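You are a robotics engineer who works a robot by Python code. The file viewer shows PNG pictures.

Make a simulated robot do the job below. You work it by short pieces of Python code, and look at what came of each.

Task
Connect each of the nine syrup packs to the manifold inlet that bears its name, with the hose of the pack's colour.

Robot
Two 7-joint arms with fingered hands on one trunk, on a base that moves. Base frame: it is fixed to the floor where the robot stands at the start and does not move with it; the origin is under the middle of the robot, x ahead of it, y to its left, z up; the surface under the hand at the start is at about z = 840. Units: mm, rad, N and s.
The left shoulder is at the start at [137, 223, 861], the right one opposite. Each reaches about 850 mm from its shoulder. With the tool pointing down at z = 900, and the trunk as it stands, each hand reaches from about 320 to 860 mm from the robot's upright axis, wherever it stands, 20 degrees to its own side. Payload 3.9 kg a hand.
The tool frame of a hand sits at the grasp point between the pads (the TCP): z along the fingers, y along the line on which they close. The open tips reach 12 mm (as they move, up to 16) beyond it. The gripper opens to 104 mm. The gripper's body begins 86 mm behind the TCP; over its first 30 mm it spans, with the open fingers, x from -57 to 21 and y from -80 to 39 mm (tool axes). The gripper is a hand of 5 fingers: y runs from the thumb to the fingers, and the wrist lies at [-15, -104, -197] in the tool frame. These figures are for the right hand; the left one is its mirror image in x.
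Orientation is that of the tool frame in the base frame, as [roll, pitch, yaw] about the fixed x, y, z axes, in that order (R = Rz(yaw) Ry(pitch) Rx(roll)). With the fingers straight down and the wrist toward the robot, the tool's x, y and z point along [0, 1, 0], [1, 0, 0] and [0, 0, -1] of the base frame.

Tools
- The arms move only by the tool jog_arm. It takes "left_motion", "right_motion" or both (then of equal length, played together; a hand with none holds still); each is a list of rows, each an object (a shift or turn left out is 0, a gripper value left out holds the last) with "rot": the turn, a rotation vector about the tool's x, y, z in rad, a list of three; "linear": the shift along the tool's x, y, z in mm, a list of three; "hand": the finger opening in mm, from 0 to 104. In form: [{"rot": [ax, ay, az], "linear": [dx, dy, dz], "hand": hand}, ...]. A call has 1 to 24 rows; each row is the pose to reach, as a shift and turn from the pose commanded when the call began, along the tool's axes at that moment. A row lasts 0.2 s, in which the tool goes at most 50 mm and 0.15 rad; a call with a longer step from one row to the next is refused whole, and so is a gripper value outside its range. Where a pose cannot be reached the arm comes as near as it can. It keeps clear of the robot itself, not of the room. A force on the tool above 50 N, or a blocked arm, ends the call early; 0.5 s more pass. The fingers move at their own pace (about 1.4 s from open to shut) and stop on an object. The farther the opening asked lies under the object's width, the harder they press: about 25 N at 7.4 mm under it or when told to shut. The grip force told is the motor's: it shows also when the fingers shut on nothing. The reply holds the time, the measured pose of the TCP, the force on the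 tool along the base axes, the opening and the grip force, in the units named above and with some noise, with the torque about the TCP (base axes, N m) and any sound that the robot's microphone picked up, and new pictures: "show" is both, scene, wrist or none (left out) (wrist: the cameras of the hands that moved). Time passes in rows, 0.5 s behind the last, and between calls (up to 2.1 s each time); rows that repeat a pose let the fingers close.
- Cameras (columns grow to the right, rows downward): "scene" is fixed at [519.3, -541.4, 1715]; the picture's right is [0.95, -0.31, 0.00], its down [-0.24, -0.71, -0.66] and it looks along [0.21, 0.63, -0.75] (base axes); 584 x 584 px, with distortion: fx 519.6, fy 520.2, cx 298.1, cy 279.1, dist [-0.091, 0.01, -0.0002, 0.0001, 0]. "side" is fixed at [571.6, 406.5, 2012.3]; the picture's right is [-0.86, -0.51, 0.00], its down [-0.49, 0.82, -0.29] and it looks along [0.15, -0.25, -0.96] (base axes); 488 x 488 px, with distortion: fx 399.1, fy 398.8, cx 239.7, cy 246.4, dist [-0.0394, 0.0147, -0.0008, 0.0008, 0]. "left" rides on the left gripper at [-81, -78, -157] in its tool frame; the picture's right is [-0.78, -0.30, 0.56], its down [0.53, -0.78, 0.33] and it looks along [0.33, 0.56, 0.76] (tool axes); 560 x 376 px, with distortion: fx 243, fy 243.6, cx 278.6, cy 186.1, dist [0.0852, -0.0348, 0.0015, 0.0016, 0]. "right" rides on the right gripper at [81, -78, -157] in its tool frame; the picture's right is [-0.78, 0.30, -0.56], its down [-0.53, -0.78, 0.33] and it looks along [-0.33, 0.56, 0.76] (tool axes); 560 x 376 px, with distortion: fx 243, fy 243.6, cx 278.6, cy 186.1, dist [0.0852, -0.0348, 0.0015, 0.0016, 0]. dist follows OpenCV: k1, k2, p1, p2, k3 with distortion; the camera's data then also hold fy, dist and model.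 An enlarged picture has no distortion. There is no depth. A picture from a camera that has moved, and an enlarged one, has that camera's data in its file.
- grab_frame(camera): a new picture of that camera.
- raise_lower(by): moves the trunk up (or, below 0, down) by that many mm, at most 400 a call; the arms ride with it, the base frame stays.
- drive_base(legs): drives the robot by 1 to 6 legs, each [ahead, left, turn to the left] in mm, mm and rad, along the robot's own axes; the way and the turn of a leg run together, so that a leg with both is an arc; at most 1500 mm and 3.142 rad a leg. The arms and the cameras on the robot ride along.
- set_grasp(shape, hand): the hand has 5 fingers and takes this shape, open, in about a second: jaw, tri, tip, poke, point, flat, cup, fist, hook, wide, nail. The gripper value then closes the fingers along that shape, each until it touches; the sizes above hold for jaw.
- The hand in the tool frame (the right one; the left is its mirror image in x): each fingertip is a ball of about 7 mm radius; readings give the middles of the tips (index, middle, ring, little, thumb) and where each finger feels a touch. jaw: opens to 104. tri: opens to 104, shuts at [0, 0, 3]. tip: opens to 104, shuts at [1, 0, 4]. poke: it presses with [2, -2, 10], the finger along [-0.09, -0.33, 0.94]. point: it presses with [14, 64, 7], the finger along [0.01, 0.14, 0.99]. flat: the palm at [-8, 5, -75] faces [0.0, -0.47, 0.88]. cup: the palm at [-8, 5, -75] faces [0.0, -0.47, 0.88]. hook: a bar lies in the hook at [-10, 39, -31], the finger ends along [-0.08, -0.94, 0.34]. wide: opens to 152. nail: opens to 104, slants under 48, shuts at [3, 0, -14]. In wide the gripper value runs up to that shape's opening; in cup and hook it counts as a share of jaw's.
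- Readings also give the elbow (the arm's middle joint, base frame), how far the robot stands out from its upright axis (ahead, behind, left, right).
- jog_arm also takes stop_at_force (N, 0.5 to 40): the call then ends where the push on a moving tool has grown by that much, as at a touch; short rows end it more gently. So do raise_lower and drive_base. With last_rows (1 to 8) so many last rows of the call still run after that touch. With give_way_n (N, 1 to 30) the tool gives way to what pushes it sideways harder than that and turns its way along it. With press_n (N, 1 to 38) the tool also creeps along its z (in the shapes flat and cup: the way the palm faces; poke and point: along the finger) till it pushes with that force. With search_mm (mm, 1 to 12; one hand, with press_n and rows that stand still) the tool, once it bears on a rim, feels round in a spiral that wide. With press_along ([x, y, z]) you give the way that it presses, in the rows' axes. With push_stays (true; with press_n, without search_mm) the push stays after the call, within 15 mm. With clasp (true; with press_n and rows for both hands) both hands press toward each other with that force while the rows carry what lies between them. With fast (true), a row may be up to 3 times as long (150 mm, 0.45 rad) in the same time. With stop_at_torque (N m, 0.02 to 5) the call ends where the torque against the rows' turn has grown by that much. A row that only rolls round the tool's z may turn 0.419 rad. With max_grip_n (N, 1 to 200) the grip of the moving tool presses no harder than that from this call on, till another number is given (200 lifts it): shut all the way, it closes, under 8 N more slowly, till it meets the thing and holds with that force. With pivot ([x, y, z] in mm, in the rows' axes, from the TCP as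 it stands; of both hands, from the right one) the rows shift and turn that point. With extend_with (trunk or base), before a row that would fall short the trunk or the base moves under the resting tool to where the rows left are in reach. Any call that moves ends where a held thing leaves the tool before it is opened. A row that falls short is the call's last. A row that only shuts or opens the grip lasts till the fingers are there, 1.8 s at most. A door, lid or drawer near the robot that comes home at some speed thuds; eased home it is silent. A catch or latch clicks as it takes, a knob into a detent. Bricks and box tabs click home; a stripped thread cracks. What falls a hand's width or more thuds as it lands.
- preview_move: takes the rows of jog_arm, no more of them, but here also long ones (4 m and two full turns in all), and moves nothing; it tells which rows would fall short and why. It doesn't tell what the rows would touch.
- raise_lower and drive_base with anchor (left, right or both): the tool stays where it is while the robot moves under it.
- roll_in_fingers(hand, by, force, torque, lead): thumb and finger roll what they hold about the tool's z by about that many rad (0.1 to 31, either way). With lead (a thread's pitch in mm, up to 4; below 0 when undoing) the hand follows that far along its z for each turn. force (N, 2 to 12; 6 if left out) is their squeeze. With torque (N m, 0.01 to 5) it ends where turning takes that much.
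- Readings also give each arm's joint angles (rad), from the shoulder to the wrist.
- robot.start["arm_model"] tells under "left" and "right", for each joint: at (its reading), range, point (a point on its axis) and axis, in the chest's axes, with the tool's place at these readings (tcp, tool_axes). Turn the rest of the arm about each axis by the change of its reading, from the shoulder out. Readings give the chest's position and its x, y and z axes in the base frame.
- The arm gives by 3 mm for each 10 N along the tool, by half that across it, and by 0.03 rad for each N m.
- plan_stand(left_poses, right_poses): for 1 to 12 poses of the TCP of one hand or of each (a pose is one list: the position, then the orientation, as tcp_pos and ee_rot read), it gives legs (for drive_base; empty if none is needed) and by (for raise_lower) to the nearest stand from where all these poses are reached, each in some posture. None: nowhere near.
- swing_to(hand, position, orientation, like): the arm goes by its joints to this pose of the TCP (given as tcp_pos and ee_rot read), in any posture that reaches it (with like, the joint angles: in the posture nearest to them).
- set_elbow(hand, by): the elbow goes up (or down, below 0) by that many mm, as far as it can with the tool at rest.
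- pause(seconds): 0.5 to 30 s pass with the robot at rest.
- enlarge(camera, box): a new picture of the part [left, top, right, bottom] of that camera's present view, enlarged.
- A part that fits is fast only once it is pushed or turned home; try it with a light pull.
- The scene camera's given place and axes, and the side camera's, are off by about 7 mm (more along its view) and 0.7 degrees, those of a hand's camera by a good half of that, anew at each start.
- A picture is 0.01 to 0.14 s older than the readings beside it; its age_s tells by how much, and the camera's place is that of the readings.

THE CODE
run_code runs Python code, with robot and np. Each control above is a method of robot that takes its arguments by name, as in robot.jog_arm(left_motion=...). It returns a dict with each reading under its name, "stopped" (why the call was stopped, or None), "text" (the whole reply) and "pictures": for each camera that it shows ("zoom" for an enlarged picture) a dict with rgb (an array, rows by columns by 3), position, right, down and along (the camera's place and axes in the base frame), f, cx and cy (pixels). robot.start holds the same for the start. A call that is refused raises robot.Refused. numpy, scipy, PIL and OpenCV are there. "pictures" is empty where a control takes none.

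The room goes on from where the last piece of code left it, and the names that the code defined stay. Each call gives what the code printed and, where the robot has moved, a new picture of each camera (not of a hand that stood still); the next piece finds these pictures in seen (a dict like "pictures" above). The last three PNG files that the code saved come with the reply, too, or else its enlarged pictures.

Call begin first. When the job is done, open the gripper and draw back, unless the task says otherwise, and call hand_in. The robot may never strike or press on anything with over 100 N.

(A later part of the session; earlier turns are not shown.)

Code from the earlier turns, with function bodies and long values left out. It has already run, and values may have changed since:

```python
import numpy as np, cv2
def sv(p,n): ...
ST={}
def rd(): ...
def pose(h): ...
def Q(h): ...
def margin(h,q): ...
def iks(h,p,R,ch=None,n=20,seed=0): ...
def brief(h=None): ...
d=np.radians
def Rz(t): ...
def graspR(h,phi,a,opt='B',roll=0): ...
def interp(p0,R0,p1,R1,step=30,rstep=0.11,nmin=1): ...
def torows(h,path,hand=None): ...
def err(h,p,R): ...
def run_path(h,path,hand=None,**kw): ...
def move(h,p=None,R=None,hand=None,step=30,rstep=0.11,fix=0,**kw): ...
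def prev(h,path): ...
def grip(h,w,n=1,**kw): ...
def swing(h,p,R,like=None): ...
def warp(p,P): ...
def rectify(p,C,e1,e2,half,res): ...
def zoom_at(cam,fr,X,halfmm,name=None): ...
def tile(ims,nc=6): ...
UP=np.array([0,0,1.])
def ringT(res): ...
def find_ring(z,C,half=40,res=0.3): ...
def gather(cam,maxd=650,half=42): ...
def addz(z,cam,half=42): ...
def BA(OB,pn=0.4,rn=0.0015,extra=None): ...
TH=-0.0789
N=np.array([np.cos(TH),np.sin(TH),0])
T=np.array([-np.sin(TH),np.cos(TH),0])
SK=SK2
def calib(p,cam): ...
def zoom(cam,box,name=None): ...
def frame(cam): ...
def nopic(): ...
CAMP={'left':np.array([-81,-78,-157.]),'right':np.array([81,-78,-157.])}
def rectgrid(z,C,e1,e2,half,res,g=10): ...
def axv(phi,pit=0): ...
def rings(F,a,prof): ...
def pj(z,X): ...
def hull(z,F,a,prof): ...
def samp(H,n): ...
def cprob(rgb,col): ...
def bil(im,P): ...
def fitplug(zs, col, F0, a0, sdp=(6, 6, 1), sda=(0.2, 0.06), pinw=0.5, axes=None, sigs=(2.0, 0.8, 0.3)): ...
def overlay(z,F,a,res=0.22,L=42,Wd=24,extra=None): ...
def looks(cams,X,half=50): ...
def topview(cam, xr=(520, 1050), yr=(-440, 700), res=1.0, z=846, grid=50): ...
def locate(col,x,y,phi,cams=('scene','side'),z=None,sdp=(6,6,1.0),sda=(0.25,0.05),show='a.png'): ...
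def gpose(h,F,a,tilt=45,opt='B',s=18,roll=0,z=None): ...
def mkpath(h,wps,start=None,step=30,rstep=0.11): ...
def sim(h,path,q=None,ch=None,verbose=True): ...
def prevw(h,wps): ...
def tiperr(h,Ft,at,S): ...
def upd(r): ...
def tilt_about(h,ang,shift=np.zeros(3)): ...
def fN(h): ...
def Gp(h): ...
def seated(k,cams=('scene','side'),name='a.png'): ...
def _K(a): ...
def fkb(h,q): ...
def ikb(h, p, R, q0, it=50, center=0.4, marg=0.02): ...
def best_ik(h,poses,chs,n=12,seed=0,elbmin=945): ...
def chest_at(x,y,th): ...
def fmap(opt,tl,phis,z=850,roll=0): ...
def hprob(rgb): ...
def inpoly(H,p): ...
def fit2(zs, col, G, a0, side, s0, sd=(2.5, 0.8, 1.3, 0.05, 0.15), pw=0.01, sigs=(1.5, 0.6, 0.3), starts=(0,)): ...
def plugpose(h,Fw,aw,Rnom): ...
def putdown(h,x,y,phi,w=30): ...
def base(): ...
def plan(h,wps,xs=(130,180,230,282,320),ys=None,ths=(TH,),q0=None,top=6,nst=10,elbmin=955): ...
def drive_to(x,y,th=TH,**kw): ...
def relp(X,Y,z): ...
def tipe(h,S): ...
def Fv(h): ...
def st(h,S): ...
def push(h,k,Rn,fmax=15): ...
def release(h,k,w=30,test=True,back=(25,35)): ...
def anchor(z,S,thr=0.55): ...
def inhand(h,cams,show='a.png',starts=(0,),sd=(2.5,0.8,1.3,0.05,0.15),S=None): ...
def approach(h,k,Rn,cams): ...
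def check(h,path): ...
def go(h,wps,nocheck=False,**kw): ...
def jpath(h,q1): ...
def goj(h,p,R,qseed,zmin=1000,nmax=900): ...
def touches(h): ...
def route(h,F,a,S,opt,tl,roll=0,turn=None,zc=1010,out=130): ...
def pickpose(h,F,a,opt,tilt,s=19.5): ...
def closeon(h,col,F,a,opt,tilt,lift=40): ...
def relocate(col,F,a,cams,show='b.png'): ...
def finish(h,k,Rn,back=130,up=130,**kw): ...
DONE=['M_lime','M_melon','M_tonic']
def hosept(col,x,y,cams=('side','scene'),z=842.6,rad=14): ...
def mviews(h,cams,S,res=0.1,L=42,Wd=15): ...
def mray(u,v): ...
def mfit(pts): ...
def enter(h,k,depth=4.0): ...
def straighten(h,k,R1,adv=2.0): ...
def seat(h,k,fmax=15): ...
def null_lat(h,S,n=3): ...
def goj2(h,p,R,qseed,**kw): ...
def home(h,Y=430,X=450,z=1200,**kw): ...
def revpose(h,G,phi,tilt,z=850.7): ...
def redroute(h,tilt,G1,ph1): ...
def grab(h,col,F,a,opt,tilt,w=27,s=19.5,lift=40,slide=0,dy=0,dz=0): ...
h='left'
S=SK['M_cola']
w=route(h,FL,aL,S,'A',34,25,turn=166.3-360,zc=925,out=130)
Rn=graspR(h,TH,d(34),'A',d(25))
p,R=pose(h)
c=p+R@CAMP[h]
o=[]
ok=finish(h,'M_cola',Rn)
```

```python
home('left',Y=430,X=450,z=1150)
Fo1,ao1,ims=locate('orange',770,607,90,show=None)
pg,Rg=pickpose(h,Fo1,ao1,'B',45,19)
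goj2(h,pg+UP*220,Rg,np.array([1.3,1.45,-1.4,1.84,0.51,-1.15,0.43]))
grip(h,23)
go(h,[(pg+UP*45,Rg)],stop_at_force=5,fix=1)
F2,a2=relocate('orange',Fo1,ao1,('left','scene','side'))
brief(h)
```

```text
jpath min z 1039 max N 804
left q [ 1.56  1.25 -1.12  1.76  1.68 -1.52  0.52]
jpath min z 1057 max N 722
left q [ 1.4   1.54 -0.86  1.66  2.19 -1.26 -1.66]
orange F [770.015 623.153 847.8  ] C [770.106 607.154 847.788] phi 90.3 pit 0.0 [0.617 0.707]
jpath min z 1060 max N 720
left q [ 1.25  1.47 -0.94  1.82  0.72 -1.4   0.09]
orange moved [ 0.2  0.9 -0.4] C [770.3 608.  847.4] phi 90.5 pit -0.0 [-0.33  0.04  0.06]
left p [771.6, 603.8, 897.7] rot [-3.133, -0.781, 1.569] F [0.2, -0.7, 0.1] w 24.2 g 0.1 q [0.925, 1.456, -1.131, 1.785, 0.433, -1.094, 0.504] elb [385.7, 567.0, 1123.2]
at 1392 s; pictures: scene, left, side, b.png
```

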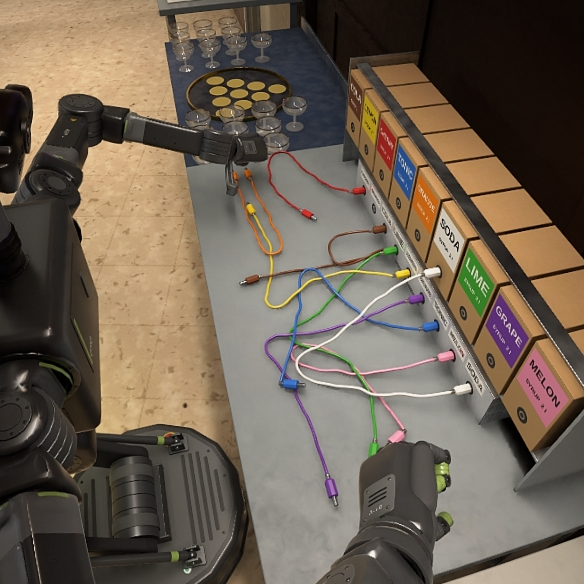

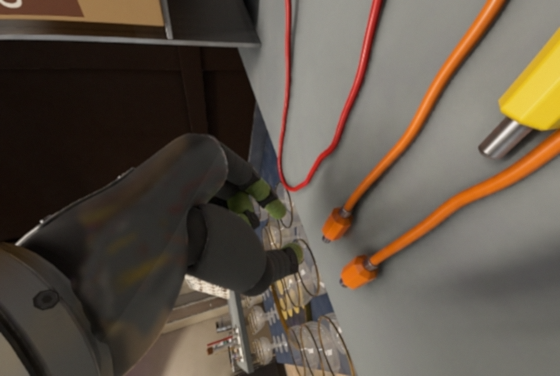

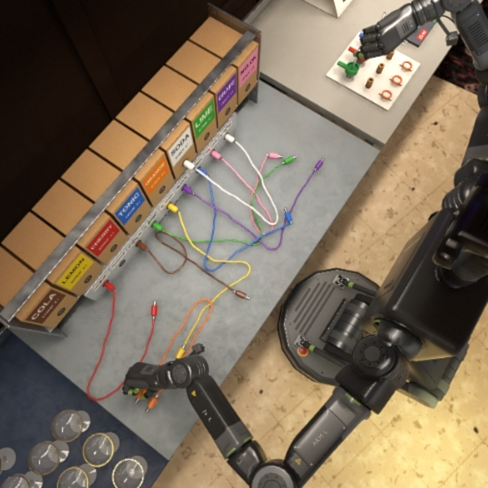

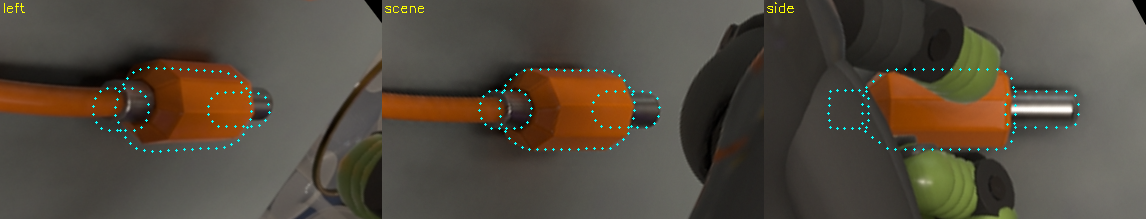

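```python
ok=grab(h,'orange',Fo1,ao1,'B',45,w=23,s=19,lift=35,dy=1.5)
if ok and ST[h+'_grasp_force']>20:
    B=lambda ph: graspR(h,d(ph),d(45))
    go(h,[((775,520,970),B(75)),((785,400,1060),B(40)),((810,320,1085),B(10)),((880,325,1000),B(-4.5))],stop_at_force=5)
    ims=inhand(h,('left','scene','side'),starts=(-0.12,0,0.12))
```

```text
at grasp [-0.1 -0.8 -0.5] [-0.2, 0.4, -0.1] []
closed w 12.9 g 25.1 F [0.5, 0.9, 0.3] [[-0.8, 10.7, 3.2], [0.2, -7.6, 1.9]]
lifted w 12.9 g 24.7 F [-0.1, -0.4, 0.2] [[-0.7, 9.6, 3.7], [0.0, -6.7, 1.6]]
SHORT left [4.012 0.007]
inhand s 18.5 off [-2.   1.3  2.2] tilt 43.3 yaw -1.9 tip [22.4  0.2 28.7] [-0.1   0.24  0.27]
at 1422 s; pictures: scene, left, side, a.png
```

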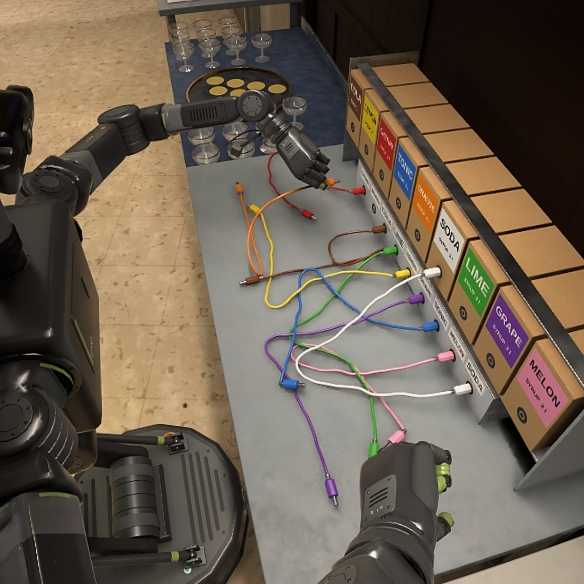

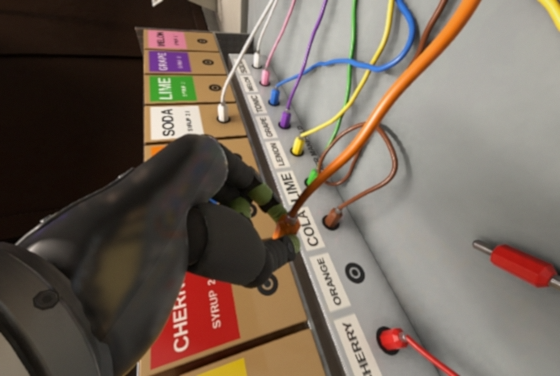

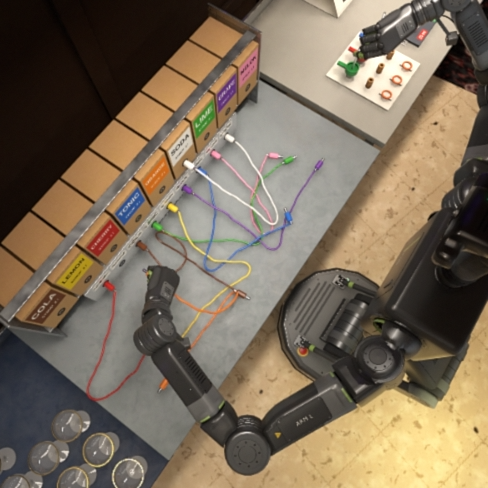

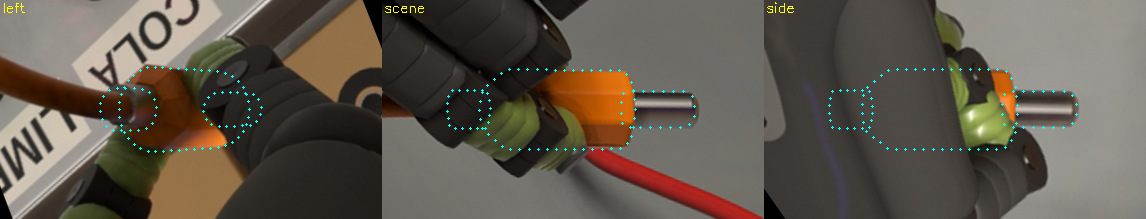

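```python
Rn=graspR(h,TH,d(45))
ims=approach(h,'M_orange',Rn,('left','scene','side'))
```

```text
anchor [('left', None), ('scene', 0.3), ('side', 0.3)]
inhand s 18.2 off [-2.7  0.8  2.8] tilt 43.7 yaw 0.2 tip [21.3  0.9 29.2] [-0.05  0.14  0.09]
anchor [('left', None), ('scene', 0.3), ('side', 0.2)]
inhand s 19.9 off [-2.2  0.5  2.3] tilt 43.8 yaw 1.2 tip [23.   1.2 29.9] [-0.03  0.09  0.08]
  tip [-5.  -0.2  0.9] [-1.  0.] F [ 0.4 -0.2 -0.2] w 12.5 g 25.1
at 1432 s; pictures: scene, left, side, a.png
```

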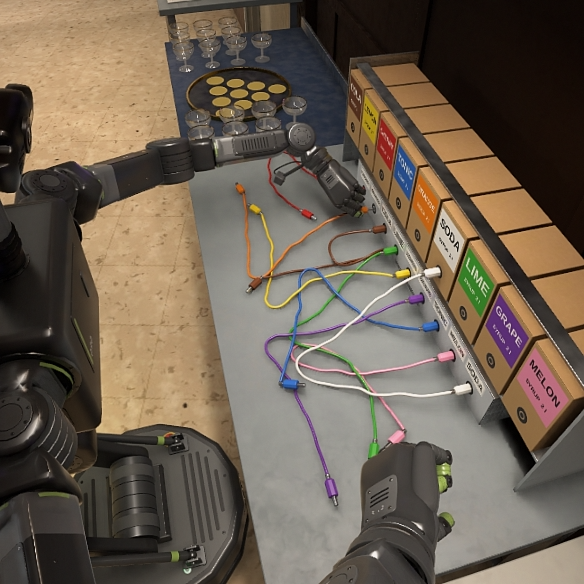

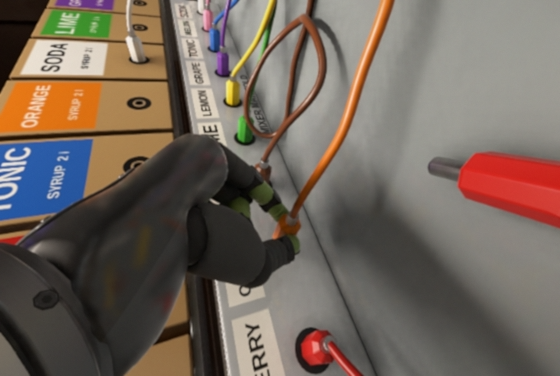

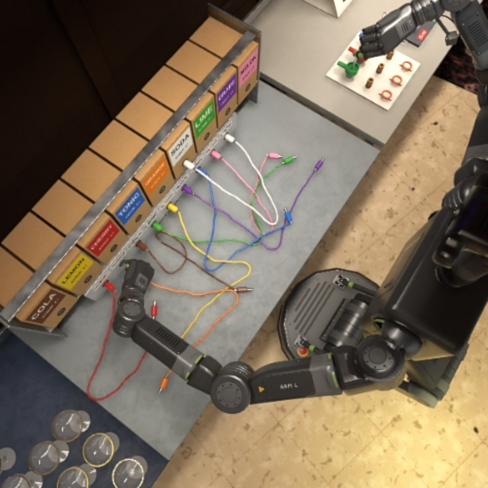

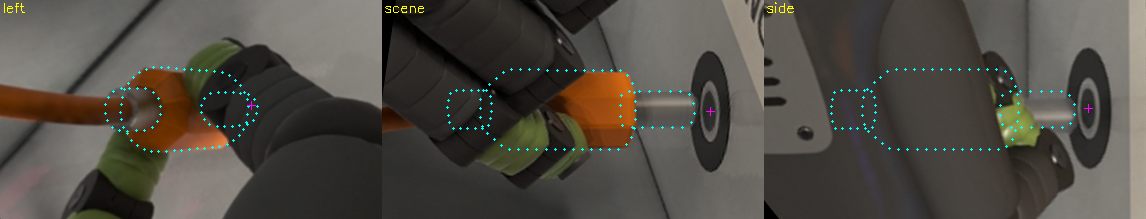

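```python
ok=finish(h,'M_orange',Rn)
if ok:
    home('left',Y=560,X=350,z=1180)
    seated('M_orange',name='c.png')
    sv(topview('side'),'a.png'); sv(topview('scene'),'b.png')
print(DONE)
```

```text
tip [-1.3  0.1  0.6] [ 0.3 -0.2] F [ 0.   0.  -0.5] w 12.5 g 25.2 
  tip [ 5.  -0.8 -0. ] [ 0.3 -0.3] F [-2.3  0.3 -0.5] w 12.5 g 24.8 
  tip [ 8.  -0.7  0.7] [ 0.3 -0.3] F [-4.1 -0.5  0. ] w 12.6 g 25.2 
  tip [11.7 -0.6  1.4] [ 0.3 -0.3] F [-8.   1.2 -0.9] w 12.9 g 24.5 
  tip [12.5 -0.6  1.4] [ 0.2 -0.5] F [-11.3   0.5  -0.3] w 13.0 g 25.2 
  tip [18.9 -0.2  1.2] [ 0.1 -0.5] F [-10.8  -0.2   0.2] w 12.9 g 24.6 snap
  tip [19.4 -0.1  1.1] [ 0.1 -0.6] F [-13.8   0.8  -1.7] w 13.0 g 24.9 
snap True
pull test
  tip [15.8 -0.7  0.6] [0.3 0.1] F [ 3.9  2.7 -2.7] w 12.4 g 24.6 
jpath min z 1050 max N 795
left q [ 1.43  1.73 -0.81  1.36  2.35 -1.62 -1.94]
['M_lime', 'M_melon', 'M_tonic', 'M_lemon', 'M_grape', 'M_soda', 'P_soda', 'M_cherry', 'M_cola', 'M_orange']
at 1457 s; pictures: scene, left, side, c.png, a.png, b.png
```

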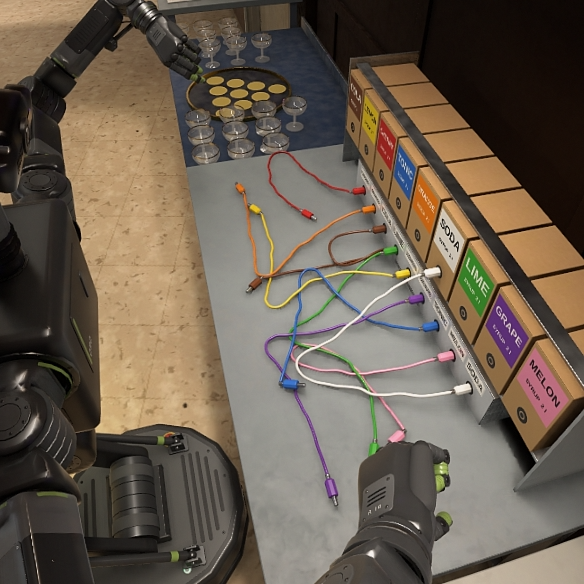

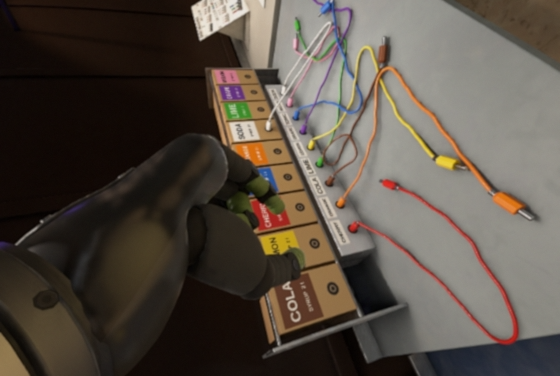

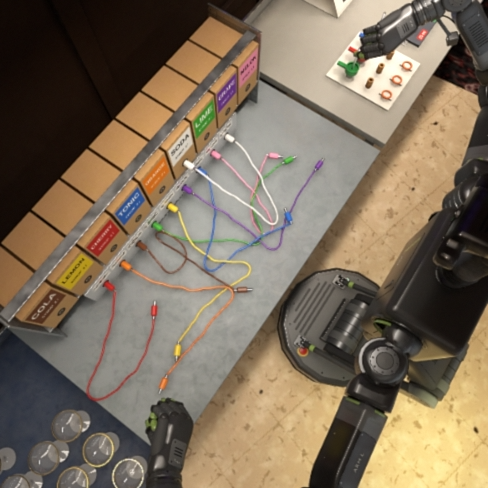

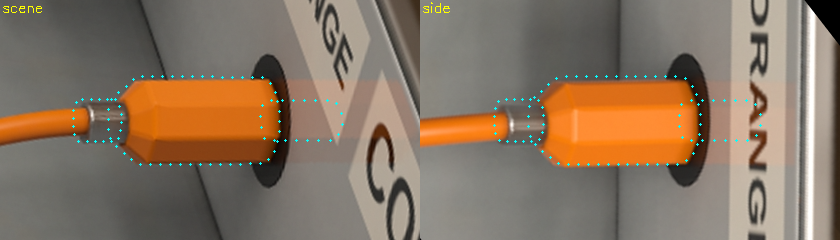

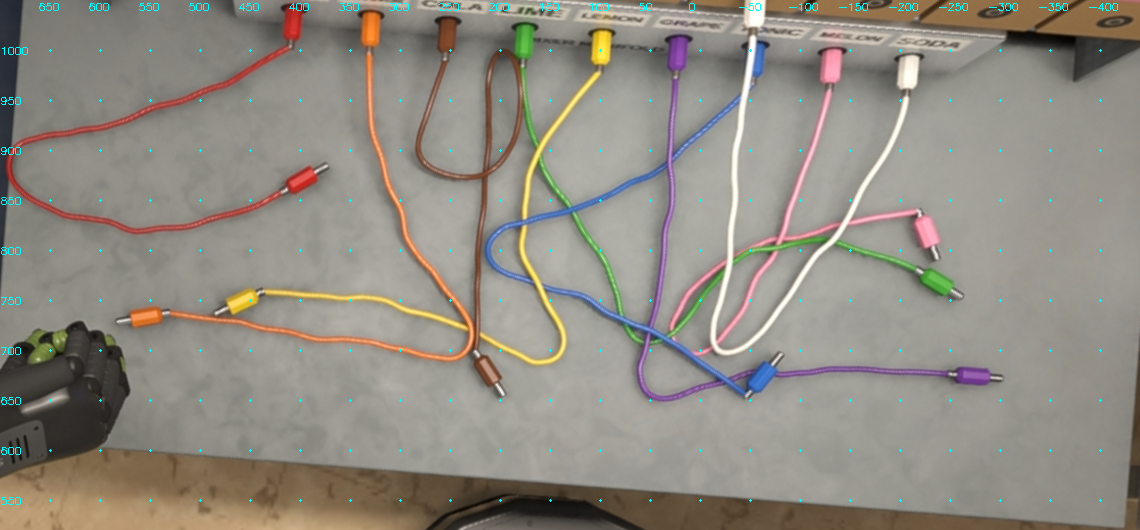

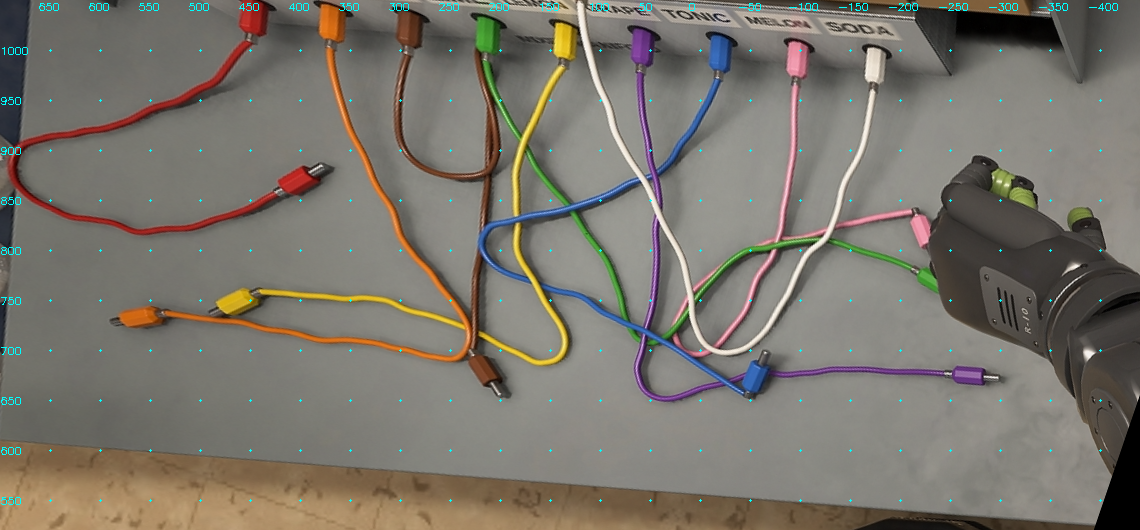

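```python
Fr1,ar1,im1=locate('red',869,402,-60,show=None)
Fb,ab,im2=locate('brown',677,212,210,show=None)
Fo,ao,im3=locate('orange',733,555,98,show=None)
Fy,ay,im4=locate('yellow',748,458,115,show=None)
sv(tile(im1+im2+im3+im4,4),'a.png')
YS=np.arange(-150,651,50)
def ph_(a): return np.degrees(np.arctan2(a[1],a[0]))
print('red left B'); plan('left',route('left',Fr1,ar1,SK['P_cherry'],'B',45),ys=YS,top=3)
print('brown left A'); plan('left',route('left',Fb,ab,SK['P_cola'],'A',34,25),ys=YS,top=3)
print('orange left B'); plan('left',route('left',Fo,ao,SK['P_orange'],'B',45),ys=YS,top=3)
print('yellow left B'); plan('left',route('left',Fy,ay,SK['P_lemon'],'B',45),ys=YS,top=3)
print('yellow right A'); plan('right',route('right',Fy,ay,SK['P_lemon'],'A',34,25),ys=np.arange(300,801,50),top=3)
```

```text
red F [876.864 386.511 847.337] C [868.486 400.142 847.491] phi -58.4 pit -0.6 [0.752 0.665]
brown F [666.721 205.363 846.883] C [680.066 214.186 847.132] phi -146.5 pit -0.9 [0.704 0.566]
orange F [730.475 568.665 847.797] C [733.34  552.924 847.762] phi 100.3 pit 0.1 [0.641 0.655]
yellow F [741.97  471.966 847.684] C [748.933 457.562 847.551] phi 115.8 pit 0.5 [0.757 0.759]
red left B
[282.   250.    -0.08] m 0.47 [ 1.63  0.74 -1.77  1.02 -0.48  1.39  0.43] -> [ 1.77  0.56 -1.73  1.15 -1.09  0.6   1.68]
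[320.   250.    -0.08] m 0.49 [ 1.58  0.87 -1.67  1.26 -0.57  1.31  0.53] -> [ 1.79  0.66 -1.74  1.37 -1.26  0.55  1.89]
[282.   300.    -0.08] m 0.47 [ 1.3   0.63 -1.08  1.07 -0.99  1.49  0.71] -> [ 1.64  0.45 -1.48  1.11 -1.41  0.69  1.86]
[281.7   27.3   -0.06] m -0.10 [ 1.44  0.76 -1.16  0.4   2.12 -1.99 -2.98] -> [ 1.58  0.81 -1.34  0.91  2.15 -1.01 -1.96]
brown left A
[282.    50.    -0.08] m 0.57 [ 1.46  1.19 -1.52  1.83  2.24 -1.02 -0.33] -> [ 1.68  0.76 -1.35  0.6   1.19 -1.22  1.73]
[320.    50.    -0.08] m 0.52 [ 1.55  1.28 -1.64  1.98  2.24 -0.94 -0.31] -> [ 1.64  0.95 -1.34  0.95  1.17 -1.28  1.88]
[320.     0.    -0.08] m 0.55 [ 1.35  1.37 -1.42  1.91  2.27 -1.08 -0.42] -> [ 1.59  0.92 -1.16  0.74  1.1  -1.27  1.68]
[281.7   27.3   -0.06] m 0.35 [ 0.82  1.06 -0.66  1.79  1.96 -1.35 -0.21] -> [ 1.63  0.65 -0.99  0.39  0.92 -1.23  1.55]
orange left B
[230.   -50.    -0.08] m 0.54 [ 1.6   1.43 -1.72  1.69  0.54 -1.23  0.54] -> [ 1.56  0.57 -1.26  0.88  1.92 -0.91 -1.73]
[ 230.   -100.     -0.08] m 0.61 [ 0.43  1.29 -0.28  1.56  0.42 -1.23  0.18] -> [ 1.37  0.52 -0.67  0.82  1.5  -1.18 -1.81]
[ 282.   -100.     -0.08] m 0.45 [ 1.59  1.61 -1.72  1.75  0.54 -1.11  0.47] -> [ 1.52  0.83 -1.26  1.2   1.92 -0.89 -1.65]
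[281.7   27.3   -0.06] m 0.27 [ 1.81  1.44 -1.96  2.02  0.51 -1.46  0.73] -> [ 1.6   0.6  -1.41  1.23  1.75 -0.74 -1.34]
yellow left B
[320.     0.    -0.08] m 0.22 [-0.74  2.22  0.35  2.06  0.94 -1.53  1.38] -> [ 1.36  0.83 -0.58  0.66  1.7  -1.44 -2.16]
[230.   200.    -0.08] m 0.19 [ 1.96  0.44 -2.23  1.64  1.19 -1.78  1.4 ] -> [ 1.64  0.5  -1.38  0.49  2.2  -1.04 -2.06]
[320.   250.    -0.08] m 0.20 [ 2.09  0.29 -2.31  1.92  1.43 -1.78  1.73] -> [ 1.71  0.83 -1.61  1.31  2.06 -0.7  -1.58]
[281.7   27.3   -0.06] m 0.09 [ 1.88  1.03 -2.08  1.92  0.78 -1.8   1.14] -> [ 1.67  0.6  -1.35  0.13  2.29 -1.38 -2.41]
yellow right A
[282.   800.    -0.08] m 0.44 [ 1.38  1.18 -1.37  1.43  2.24 -1.06 -0.32] -> [ 1.71  0.44 -1.49  0.7   1.13 -1.3   2.17]
[320.   800.    -0.08] m 0.40 [ 1.44  1.3  -1.49  1.58  2.28 -0.99 -0.33] -> [ 1.71  0.61 -1.5   1.02  1.12 -1.37  2.32]
[282.   550.    -0.08] m 0.33 [ 1.37  0.84 -1.38  1.81 -1.53  0.77 -2.61] -> [ 1.8  -0.   -1.76  0.64 -1.83  1.38 -0.58]
[281.7   27.3   -0.06] m -1.05 [ 1.4  -0.38 -1.55  0.85  1.13 -0.76  1.2 ] -> [ 1.67 -0.38 -1.51  0.55  1.04 -1.53  2.94]
at 1457 s; pictures: a.png
```

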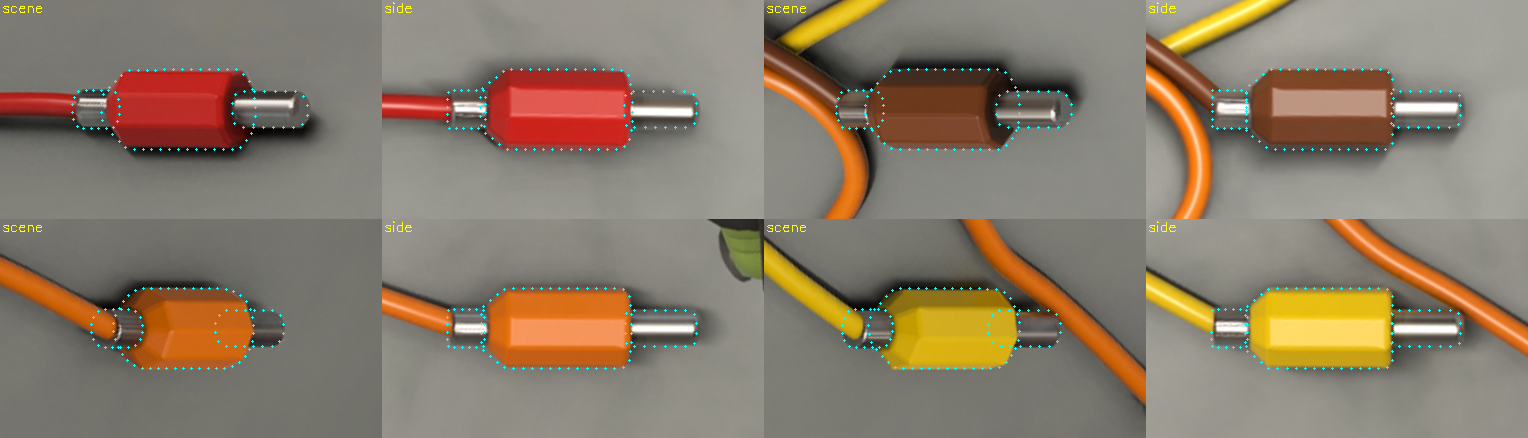

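```python
home('left',Y=380,X=450,z=1150)
drive_to(300,250)
b=base(); one=dict(xs=(b[0],),ys=(b[1],),ths=(b[2],),top=1,nst=30)
_,q0=plan('left',route('left',Fr1,ar1,SK['P_cherry'],'B',45),**one)
Fr1[2]=847.8; ar1=axv(d(-58.4))
pg,Rg=pickpose(h,Fr1,ar1,'B',45,19)
plan('left',[(pg+UP*200,Rg)]+route('left',Fr1,ar1,SK['P_cherry'],'B',45),xs=(b[0],),ys=(b[1],),ths=(b[2],),top=1,q0=Q(h))
print((pg+Rg@CAMP[h]).round(0))
```

```text
jpath min z 1150 max N 723
left q [ 1.36  1.5  -0.79  1.8   2.11 -1.19 -1.49]
base [298.6   251.7    -0.062] None
[298.6  251.7   -0.06] m 0.51 [ 1.51  0.77 -1.53  1.11 -0.66  1.4   0.54] -> [ 1.75  0.57 -1.68  1.23 -1.2   0.6   1.78]
[298.6  251.7   -0.06] m 0.34 [ 1.55  0.72 -1.1   1.1   2.28 -1.66 -2.27] -> [ 1.51  0.55 -1.24  1.23  1.59 -0.82 -1.3 ]
[844. 589. 907.]
at 1463 s; pictures: scene, right, left, side
```

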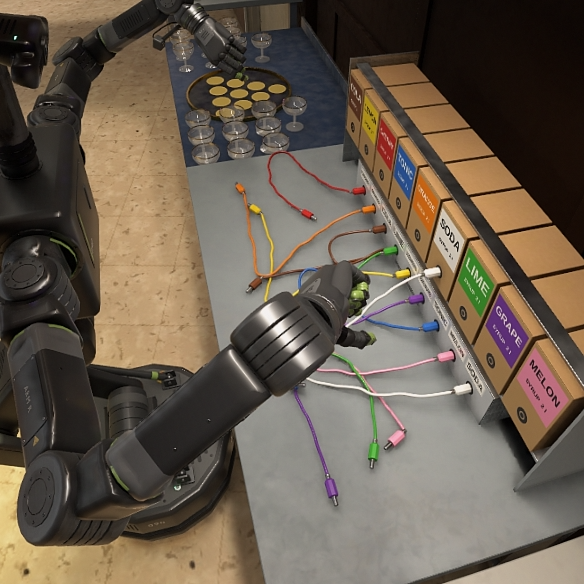

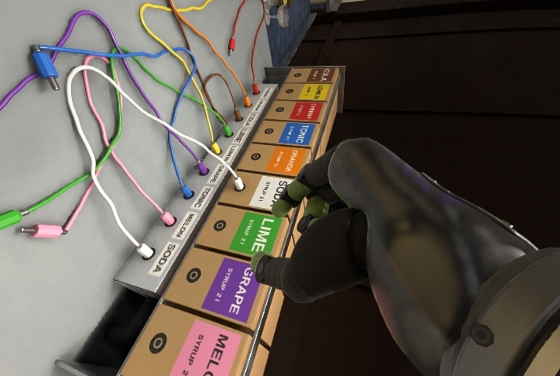

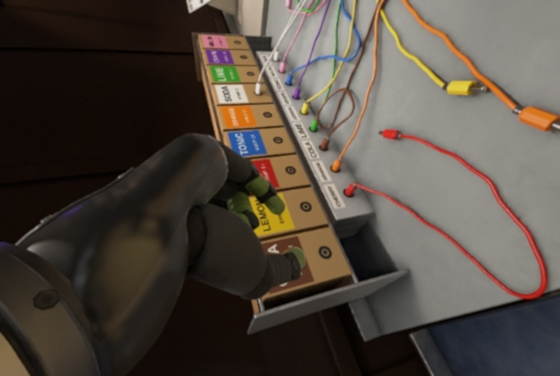

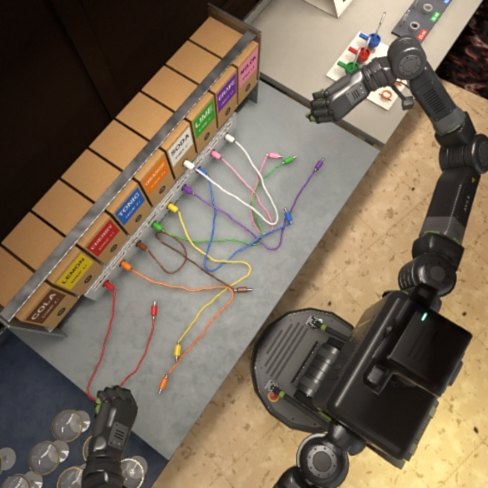

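```python
go(h,[(pg+UP*200,Rg)])
grip(h,25)
go(h,[(pg+UP*45,Rg)],stop_at_force=5,fix=1)
F2,a2=relocate('red',Fr1,ar1,('left','scene','side'))
if np.linalg.norm((F2-Fr1)[:2])<2.5:
    ok=grab(h,'red',Fr1,ar1,'B',45,w=25,s=19,lift=35)
    if ok and ST[h+'_grasp_force']>20:
        go(h,[((860,360,960),B(-30)),((890,325,1005),B(-4.5))],stop_at_force=5)
        Rn=graspR(h,TH,d(45))
        ims=approach(h,'P_cherry',Rn,('left','scene','side'))
```

```text
red moved [ 0.2  0.8 -1.2] C [868.7 400.9 846.6] phi -58.0 pit 0.1 [-0.01  0.14  0.12]
at grasp [-0.5 -0.3 -0.4] [0.0, -0.5, 0.4] []
closed w 11.3 g 24.8 F [-0.3, 0.8, 0.9] [[-1.7, 8.1, 3.4], [-0.3, -8.2, 1.8]]
lifted w 11.3 g 24.8 F [-1.1, -0.2, -0.4] [[-0.7, 8.2, 4.0], [-1.7, -7.9, 1.6]]
anchor [('left', None), ('scene', 0.2), ('side', 0.3)]
inhand s 20.0 off [-1.8  0.1  2. ] tilt 41.2 yaw 2.0 tip [24.6  1.3 28.6] [-0.1   0.17  0.21]
anchor [('left', None), ('scene', 0.3), ('side', 0.2)]
inhand s 18.9 off [-2.2 -0.4  2.7] tilt 39.0 yaw 1.3 tip [24.1  0.4 27.5] [-0.17  0.1   0.09]
  tip [-8.1  0.7  0.2] [0.6 1.9] F [-0.1 -0.2 -0.2] w 11.3 g 24.9
at 1499 s; pictures: scene, left, side, b.png, a.png
```

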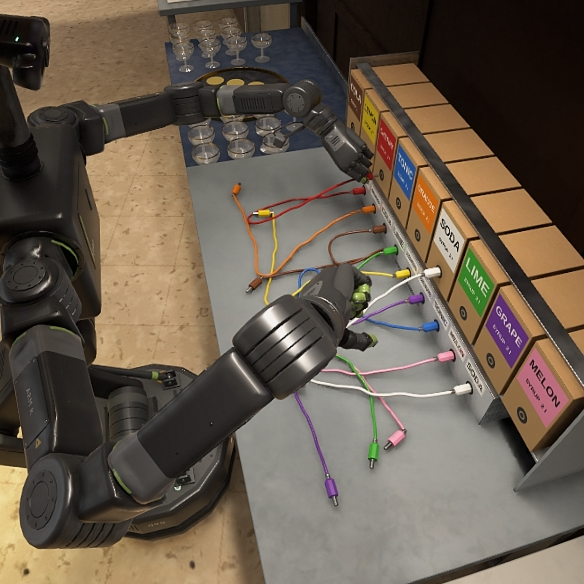

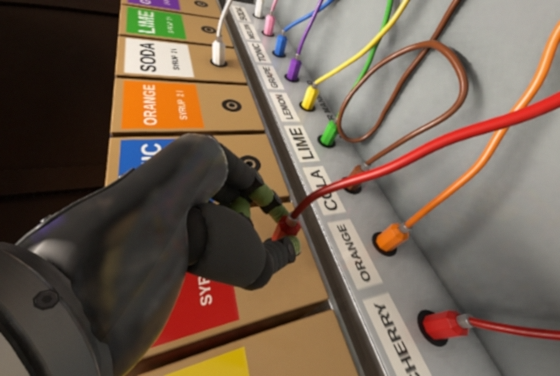

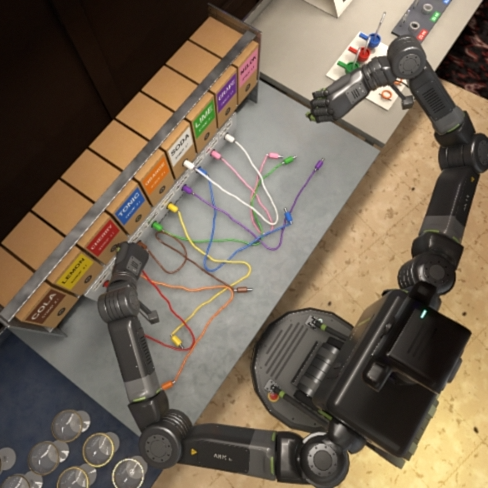

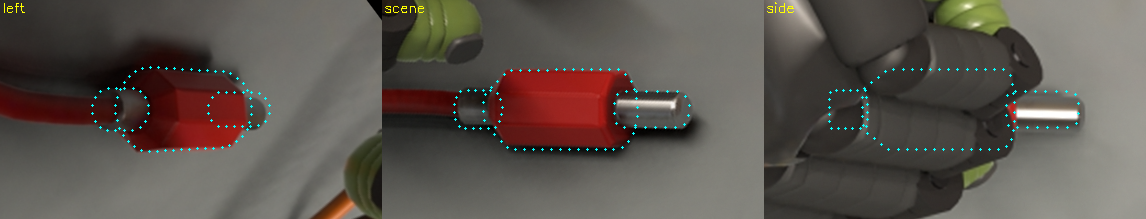

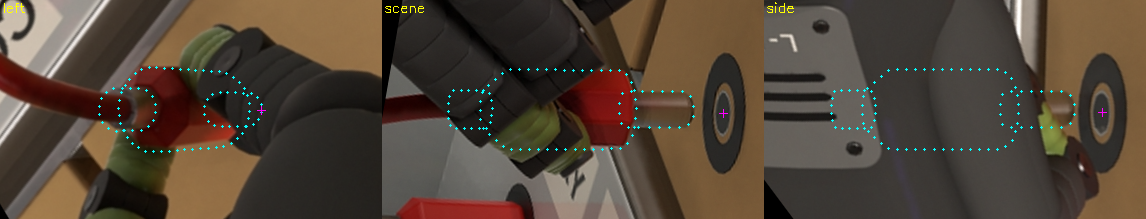

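```python
ok=finish(h,'P_cherry',Rn)
if ok:
    home('left',Y=520,X=330,z=1180)
    seated('P_cherry',name='c.png')
    sv(topview('side',(560,1050),(50,720),0.6),'a.png'); sv(topview('scene',(560,1050),(50,720),0.6),'b.png')
print(DONE)
```

```text
tip [-2.7  0.7 -0.2] [ 0.2 -0. ] F [-0.2 -0.1 -0.6] w 11.3 g 25.0 
  tip [ 4.3 -0.5  0.5] [-0.  -0.1] F [-2.3 -0.8 -1.1] w 11.3 g 25.0 
  tip [ 9.1 -1.9  0.8] [-0.  -0.1] F [-4.6  0.1 -0.5] w 11.3 g 25.4 
  tip [10.5 -1.6  1. ] [ 0.2 -0.2] F [-8.6  1.4  0. ] w 11.3 g 25.3 
  tip [12.7 -0.7 -0.4] [ 0.1 -0.3] F [-13.8   2.2  -1.2] w 11.5 g 24.9 
SHORT left [4.939 0.003]
  tip [12.5 -2.4  1.2] [-0.  -0.3] F [-17.3   3.1  -1.1] w 11.7 g 25.1 
  tip [16.4 -1.7  0.4] [-0.2 -0.5] F [-21.9   1.1  -2. ] w 12.7 g 25.1 
snap False
['M_lime', 'M_melon', 'M_tonic', 'M_lemon', 'M_grape', 'M_soda', 'P_soda', 'M_cherry', 'M_cola', 'M_orange']
at 1510 s; pictures: scene, right, left, side
```

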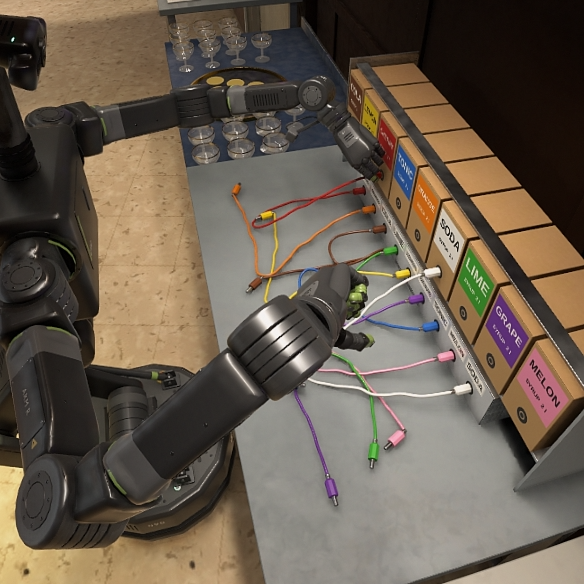

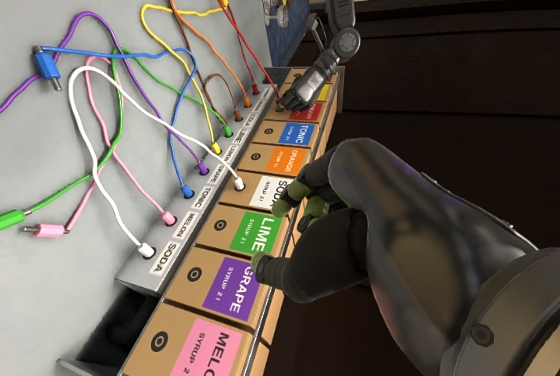

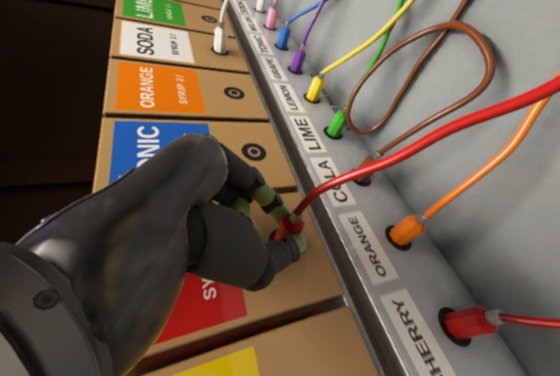

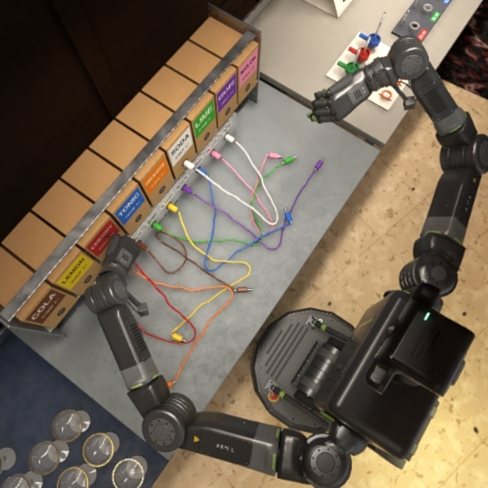

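```python
rd(); print(ST.get('left_touch')); print({k:v for k,v in ST.items() if k.startswith('left') and ('tip' in k or 'torque' in k)})
S=SK['P_cherry']
zs=looks(('scene','side','right','left'),S-N*15+UP*15,70); sv(tile([z['rgb'] for z in zs],2),'b.png')
for i in range(5):
    f=Fv(h)[0]; p,R=pose(h)
    if f>-4: break
    move(h,p-N*np.clip((-2-f)*0.25,1,4),R); rd(); st(h,S)
ims=inhand(h,('left','scene','side'),sd=(4,1.0,1.5,0.04,0.15),S=S,starts=(-0.12,0,0.12)); st(h,S)
```

```text
[[-3.3, 6.8, 3.0], None, None, None, [-4.0, -9.1, 1.6]]
{'left_torque': [0.03, 0.05, -0.09], 'left_fingertips': [[-2.4, 10.7, 3.1], [8.5, -2.0, -58.0], [24.7, -3.7, -65.9], [36.9, -5.7, -70.1], [-3.9, -13.7, 1.8]]}
  tip [15.9 -1.5  0.5] [-0.2 -0.2] F [-14.3  -0.   -1.5] w 12.6 g 24.8 
  tip [15. -1. -0.] [-0.  -0.2] F [-8.4 -1.2 -1.7] w 12.6 g 25.1 
  tip [14.7 -0.9  0. ] [-0.1 -0.1] F [-5.4 -2.  -2.2] w 12.5 g 25.1 
  tip [13.5 -1.  -0.3] [-0.1 -0.1] F [-3.7 -1.7 -1.5] w 12.5 g 24.8 
anchor [('left', None), ('scene', None), ('side', None)]
inhand s 18.0 off [-2.2 -2.1  2.7] tilt 39.2 yaw 1.4 tip [23.4 -1.3 27.1] [-0.1  -0.05 -0.05]
  tip [12.3  0.7 -0.6] [-0.1 -0.3] F [-3.2 -1.4 -1.4] w 11.9 g 24.9
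at 1515 s; pictures: scene, right, side, b.png, a.png
```

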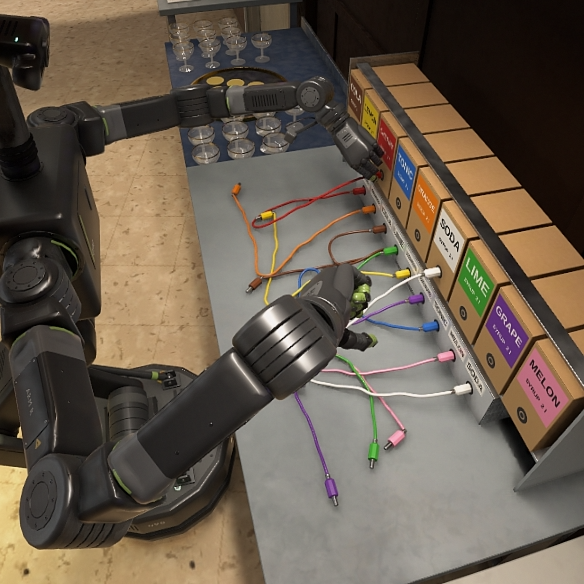

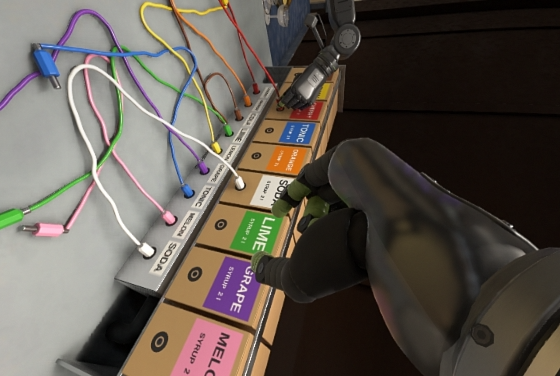

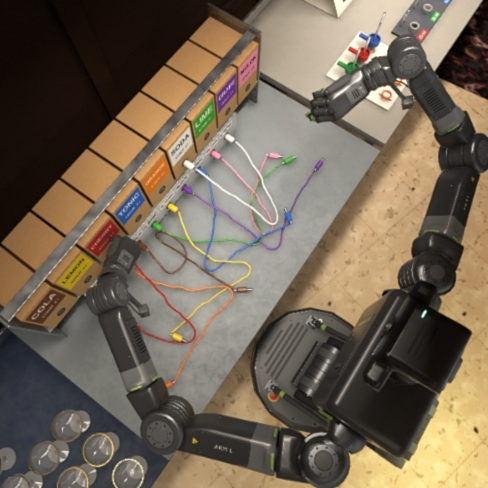

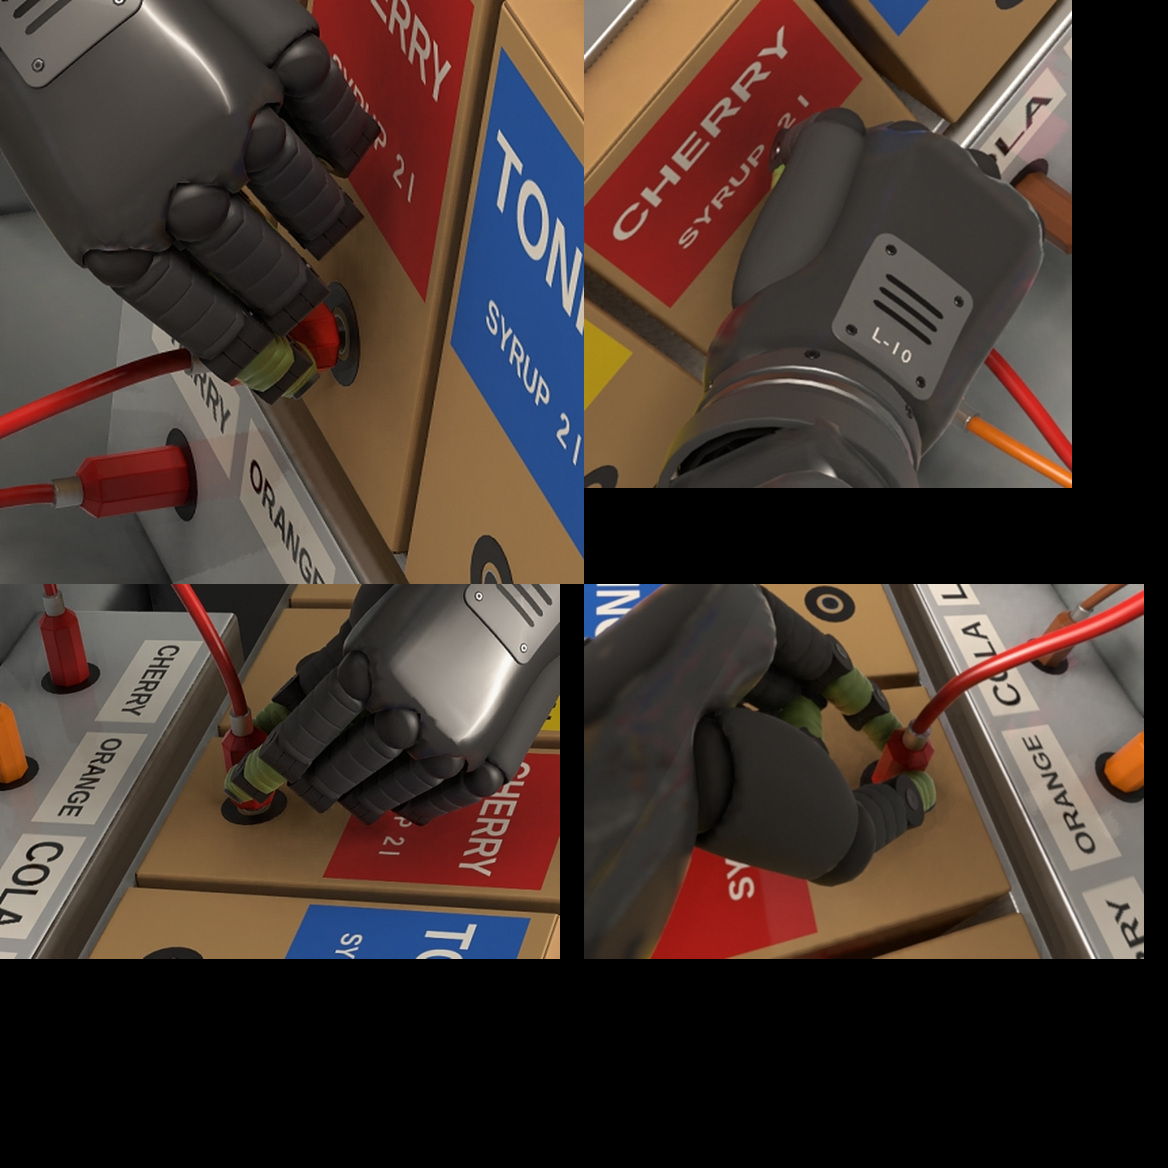

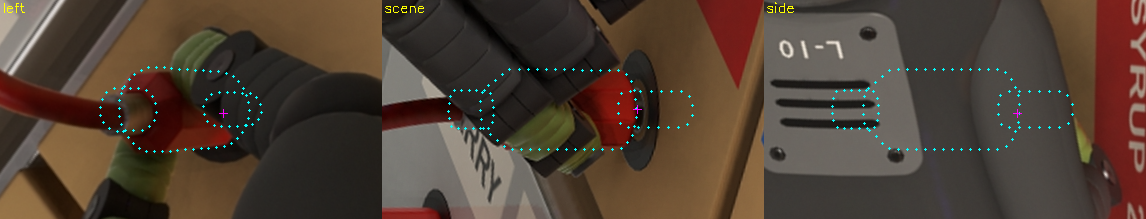

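```python
p,R=pose(h); move(h,p-N*1.0,R); grip(h,25)
p,R=pose(h); move(h,p-R[:,2]*45-N*10,R,step=8,stop_at_force=4)
zs=looks(('scene','side','right'),S-N*18,45)
F2,a2,sc=fit2(zs,'red',S-N*20,N,T,16,sd=(4,1.5,1.5,0.08,0.08),pw=0.004)
print('F-S',((F2-S)@N).round(1),((F2-S)@T).round(1),(F2-S)[2].round(1),'yaw,pitch',np.degrees([a2@T,a2[2]]).round(1),sc)
sv(tile([overlay(z_,F2,a2,extra=S) for z_ in zs],4),'a.png')
```

```text
F-S -4.0 -0.2 1.2 yaw,pitch [ 7.1 -3.6] [-0.05  -0.039  0.114]
at 1520 s; pictures: scene, left, side, a.png
```

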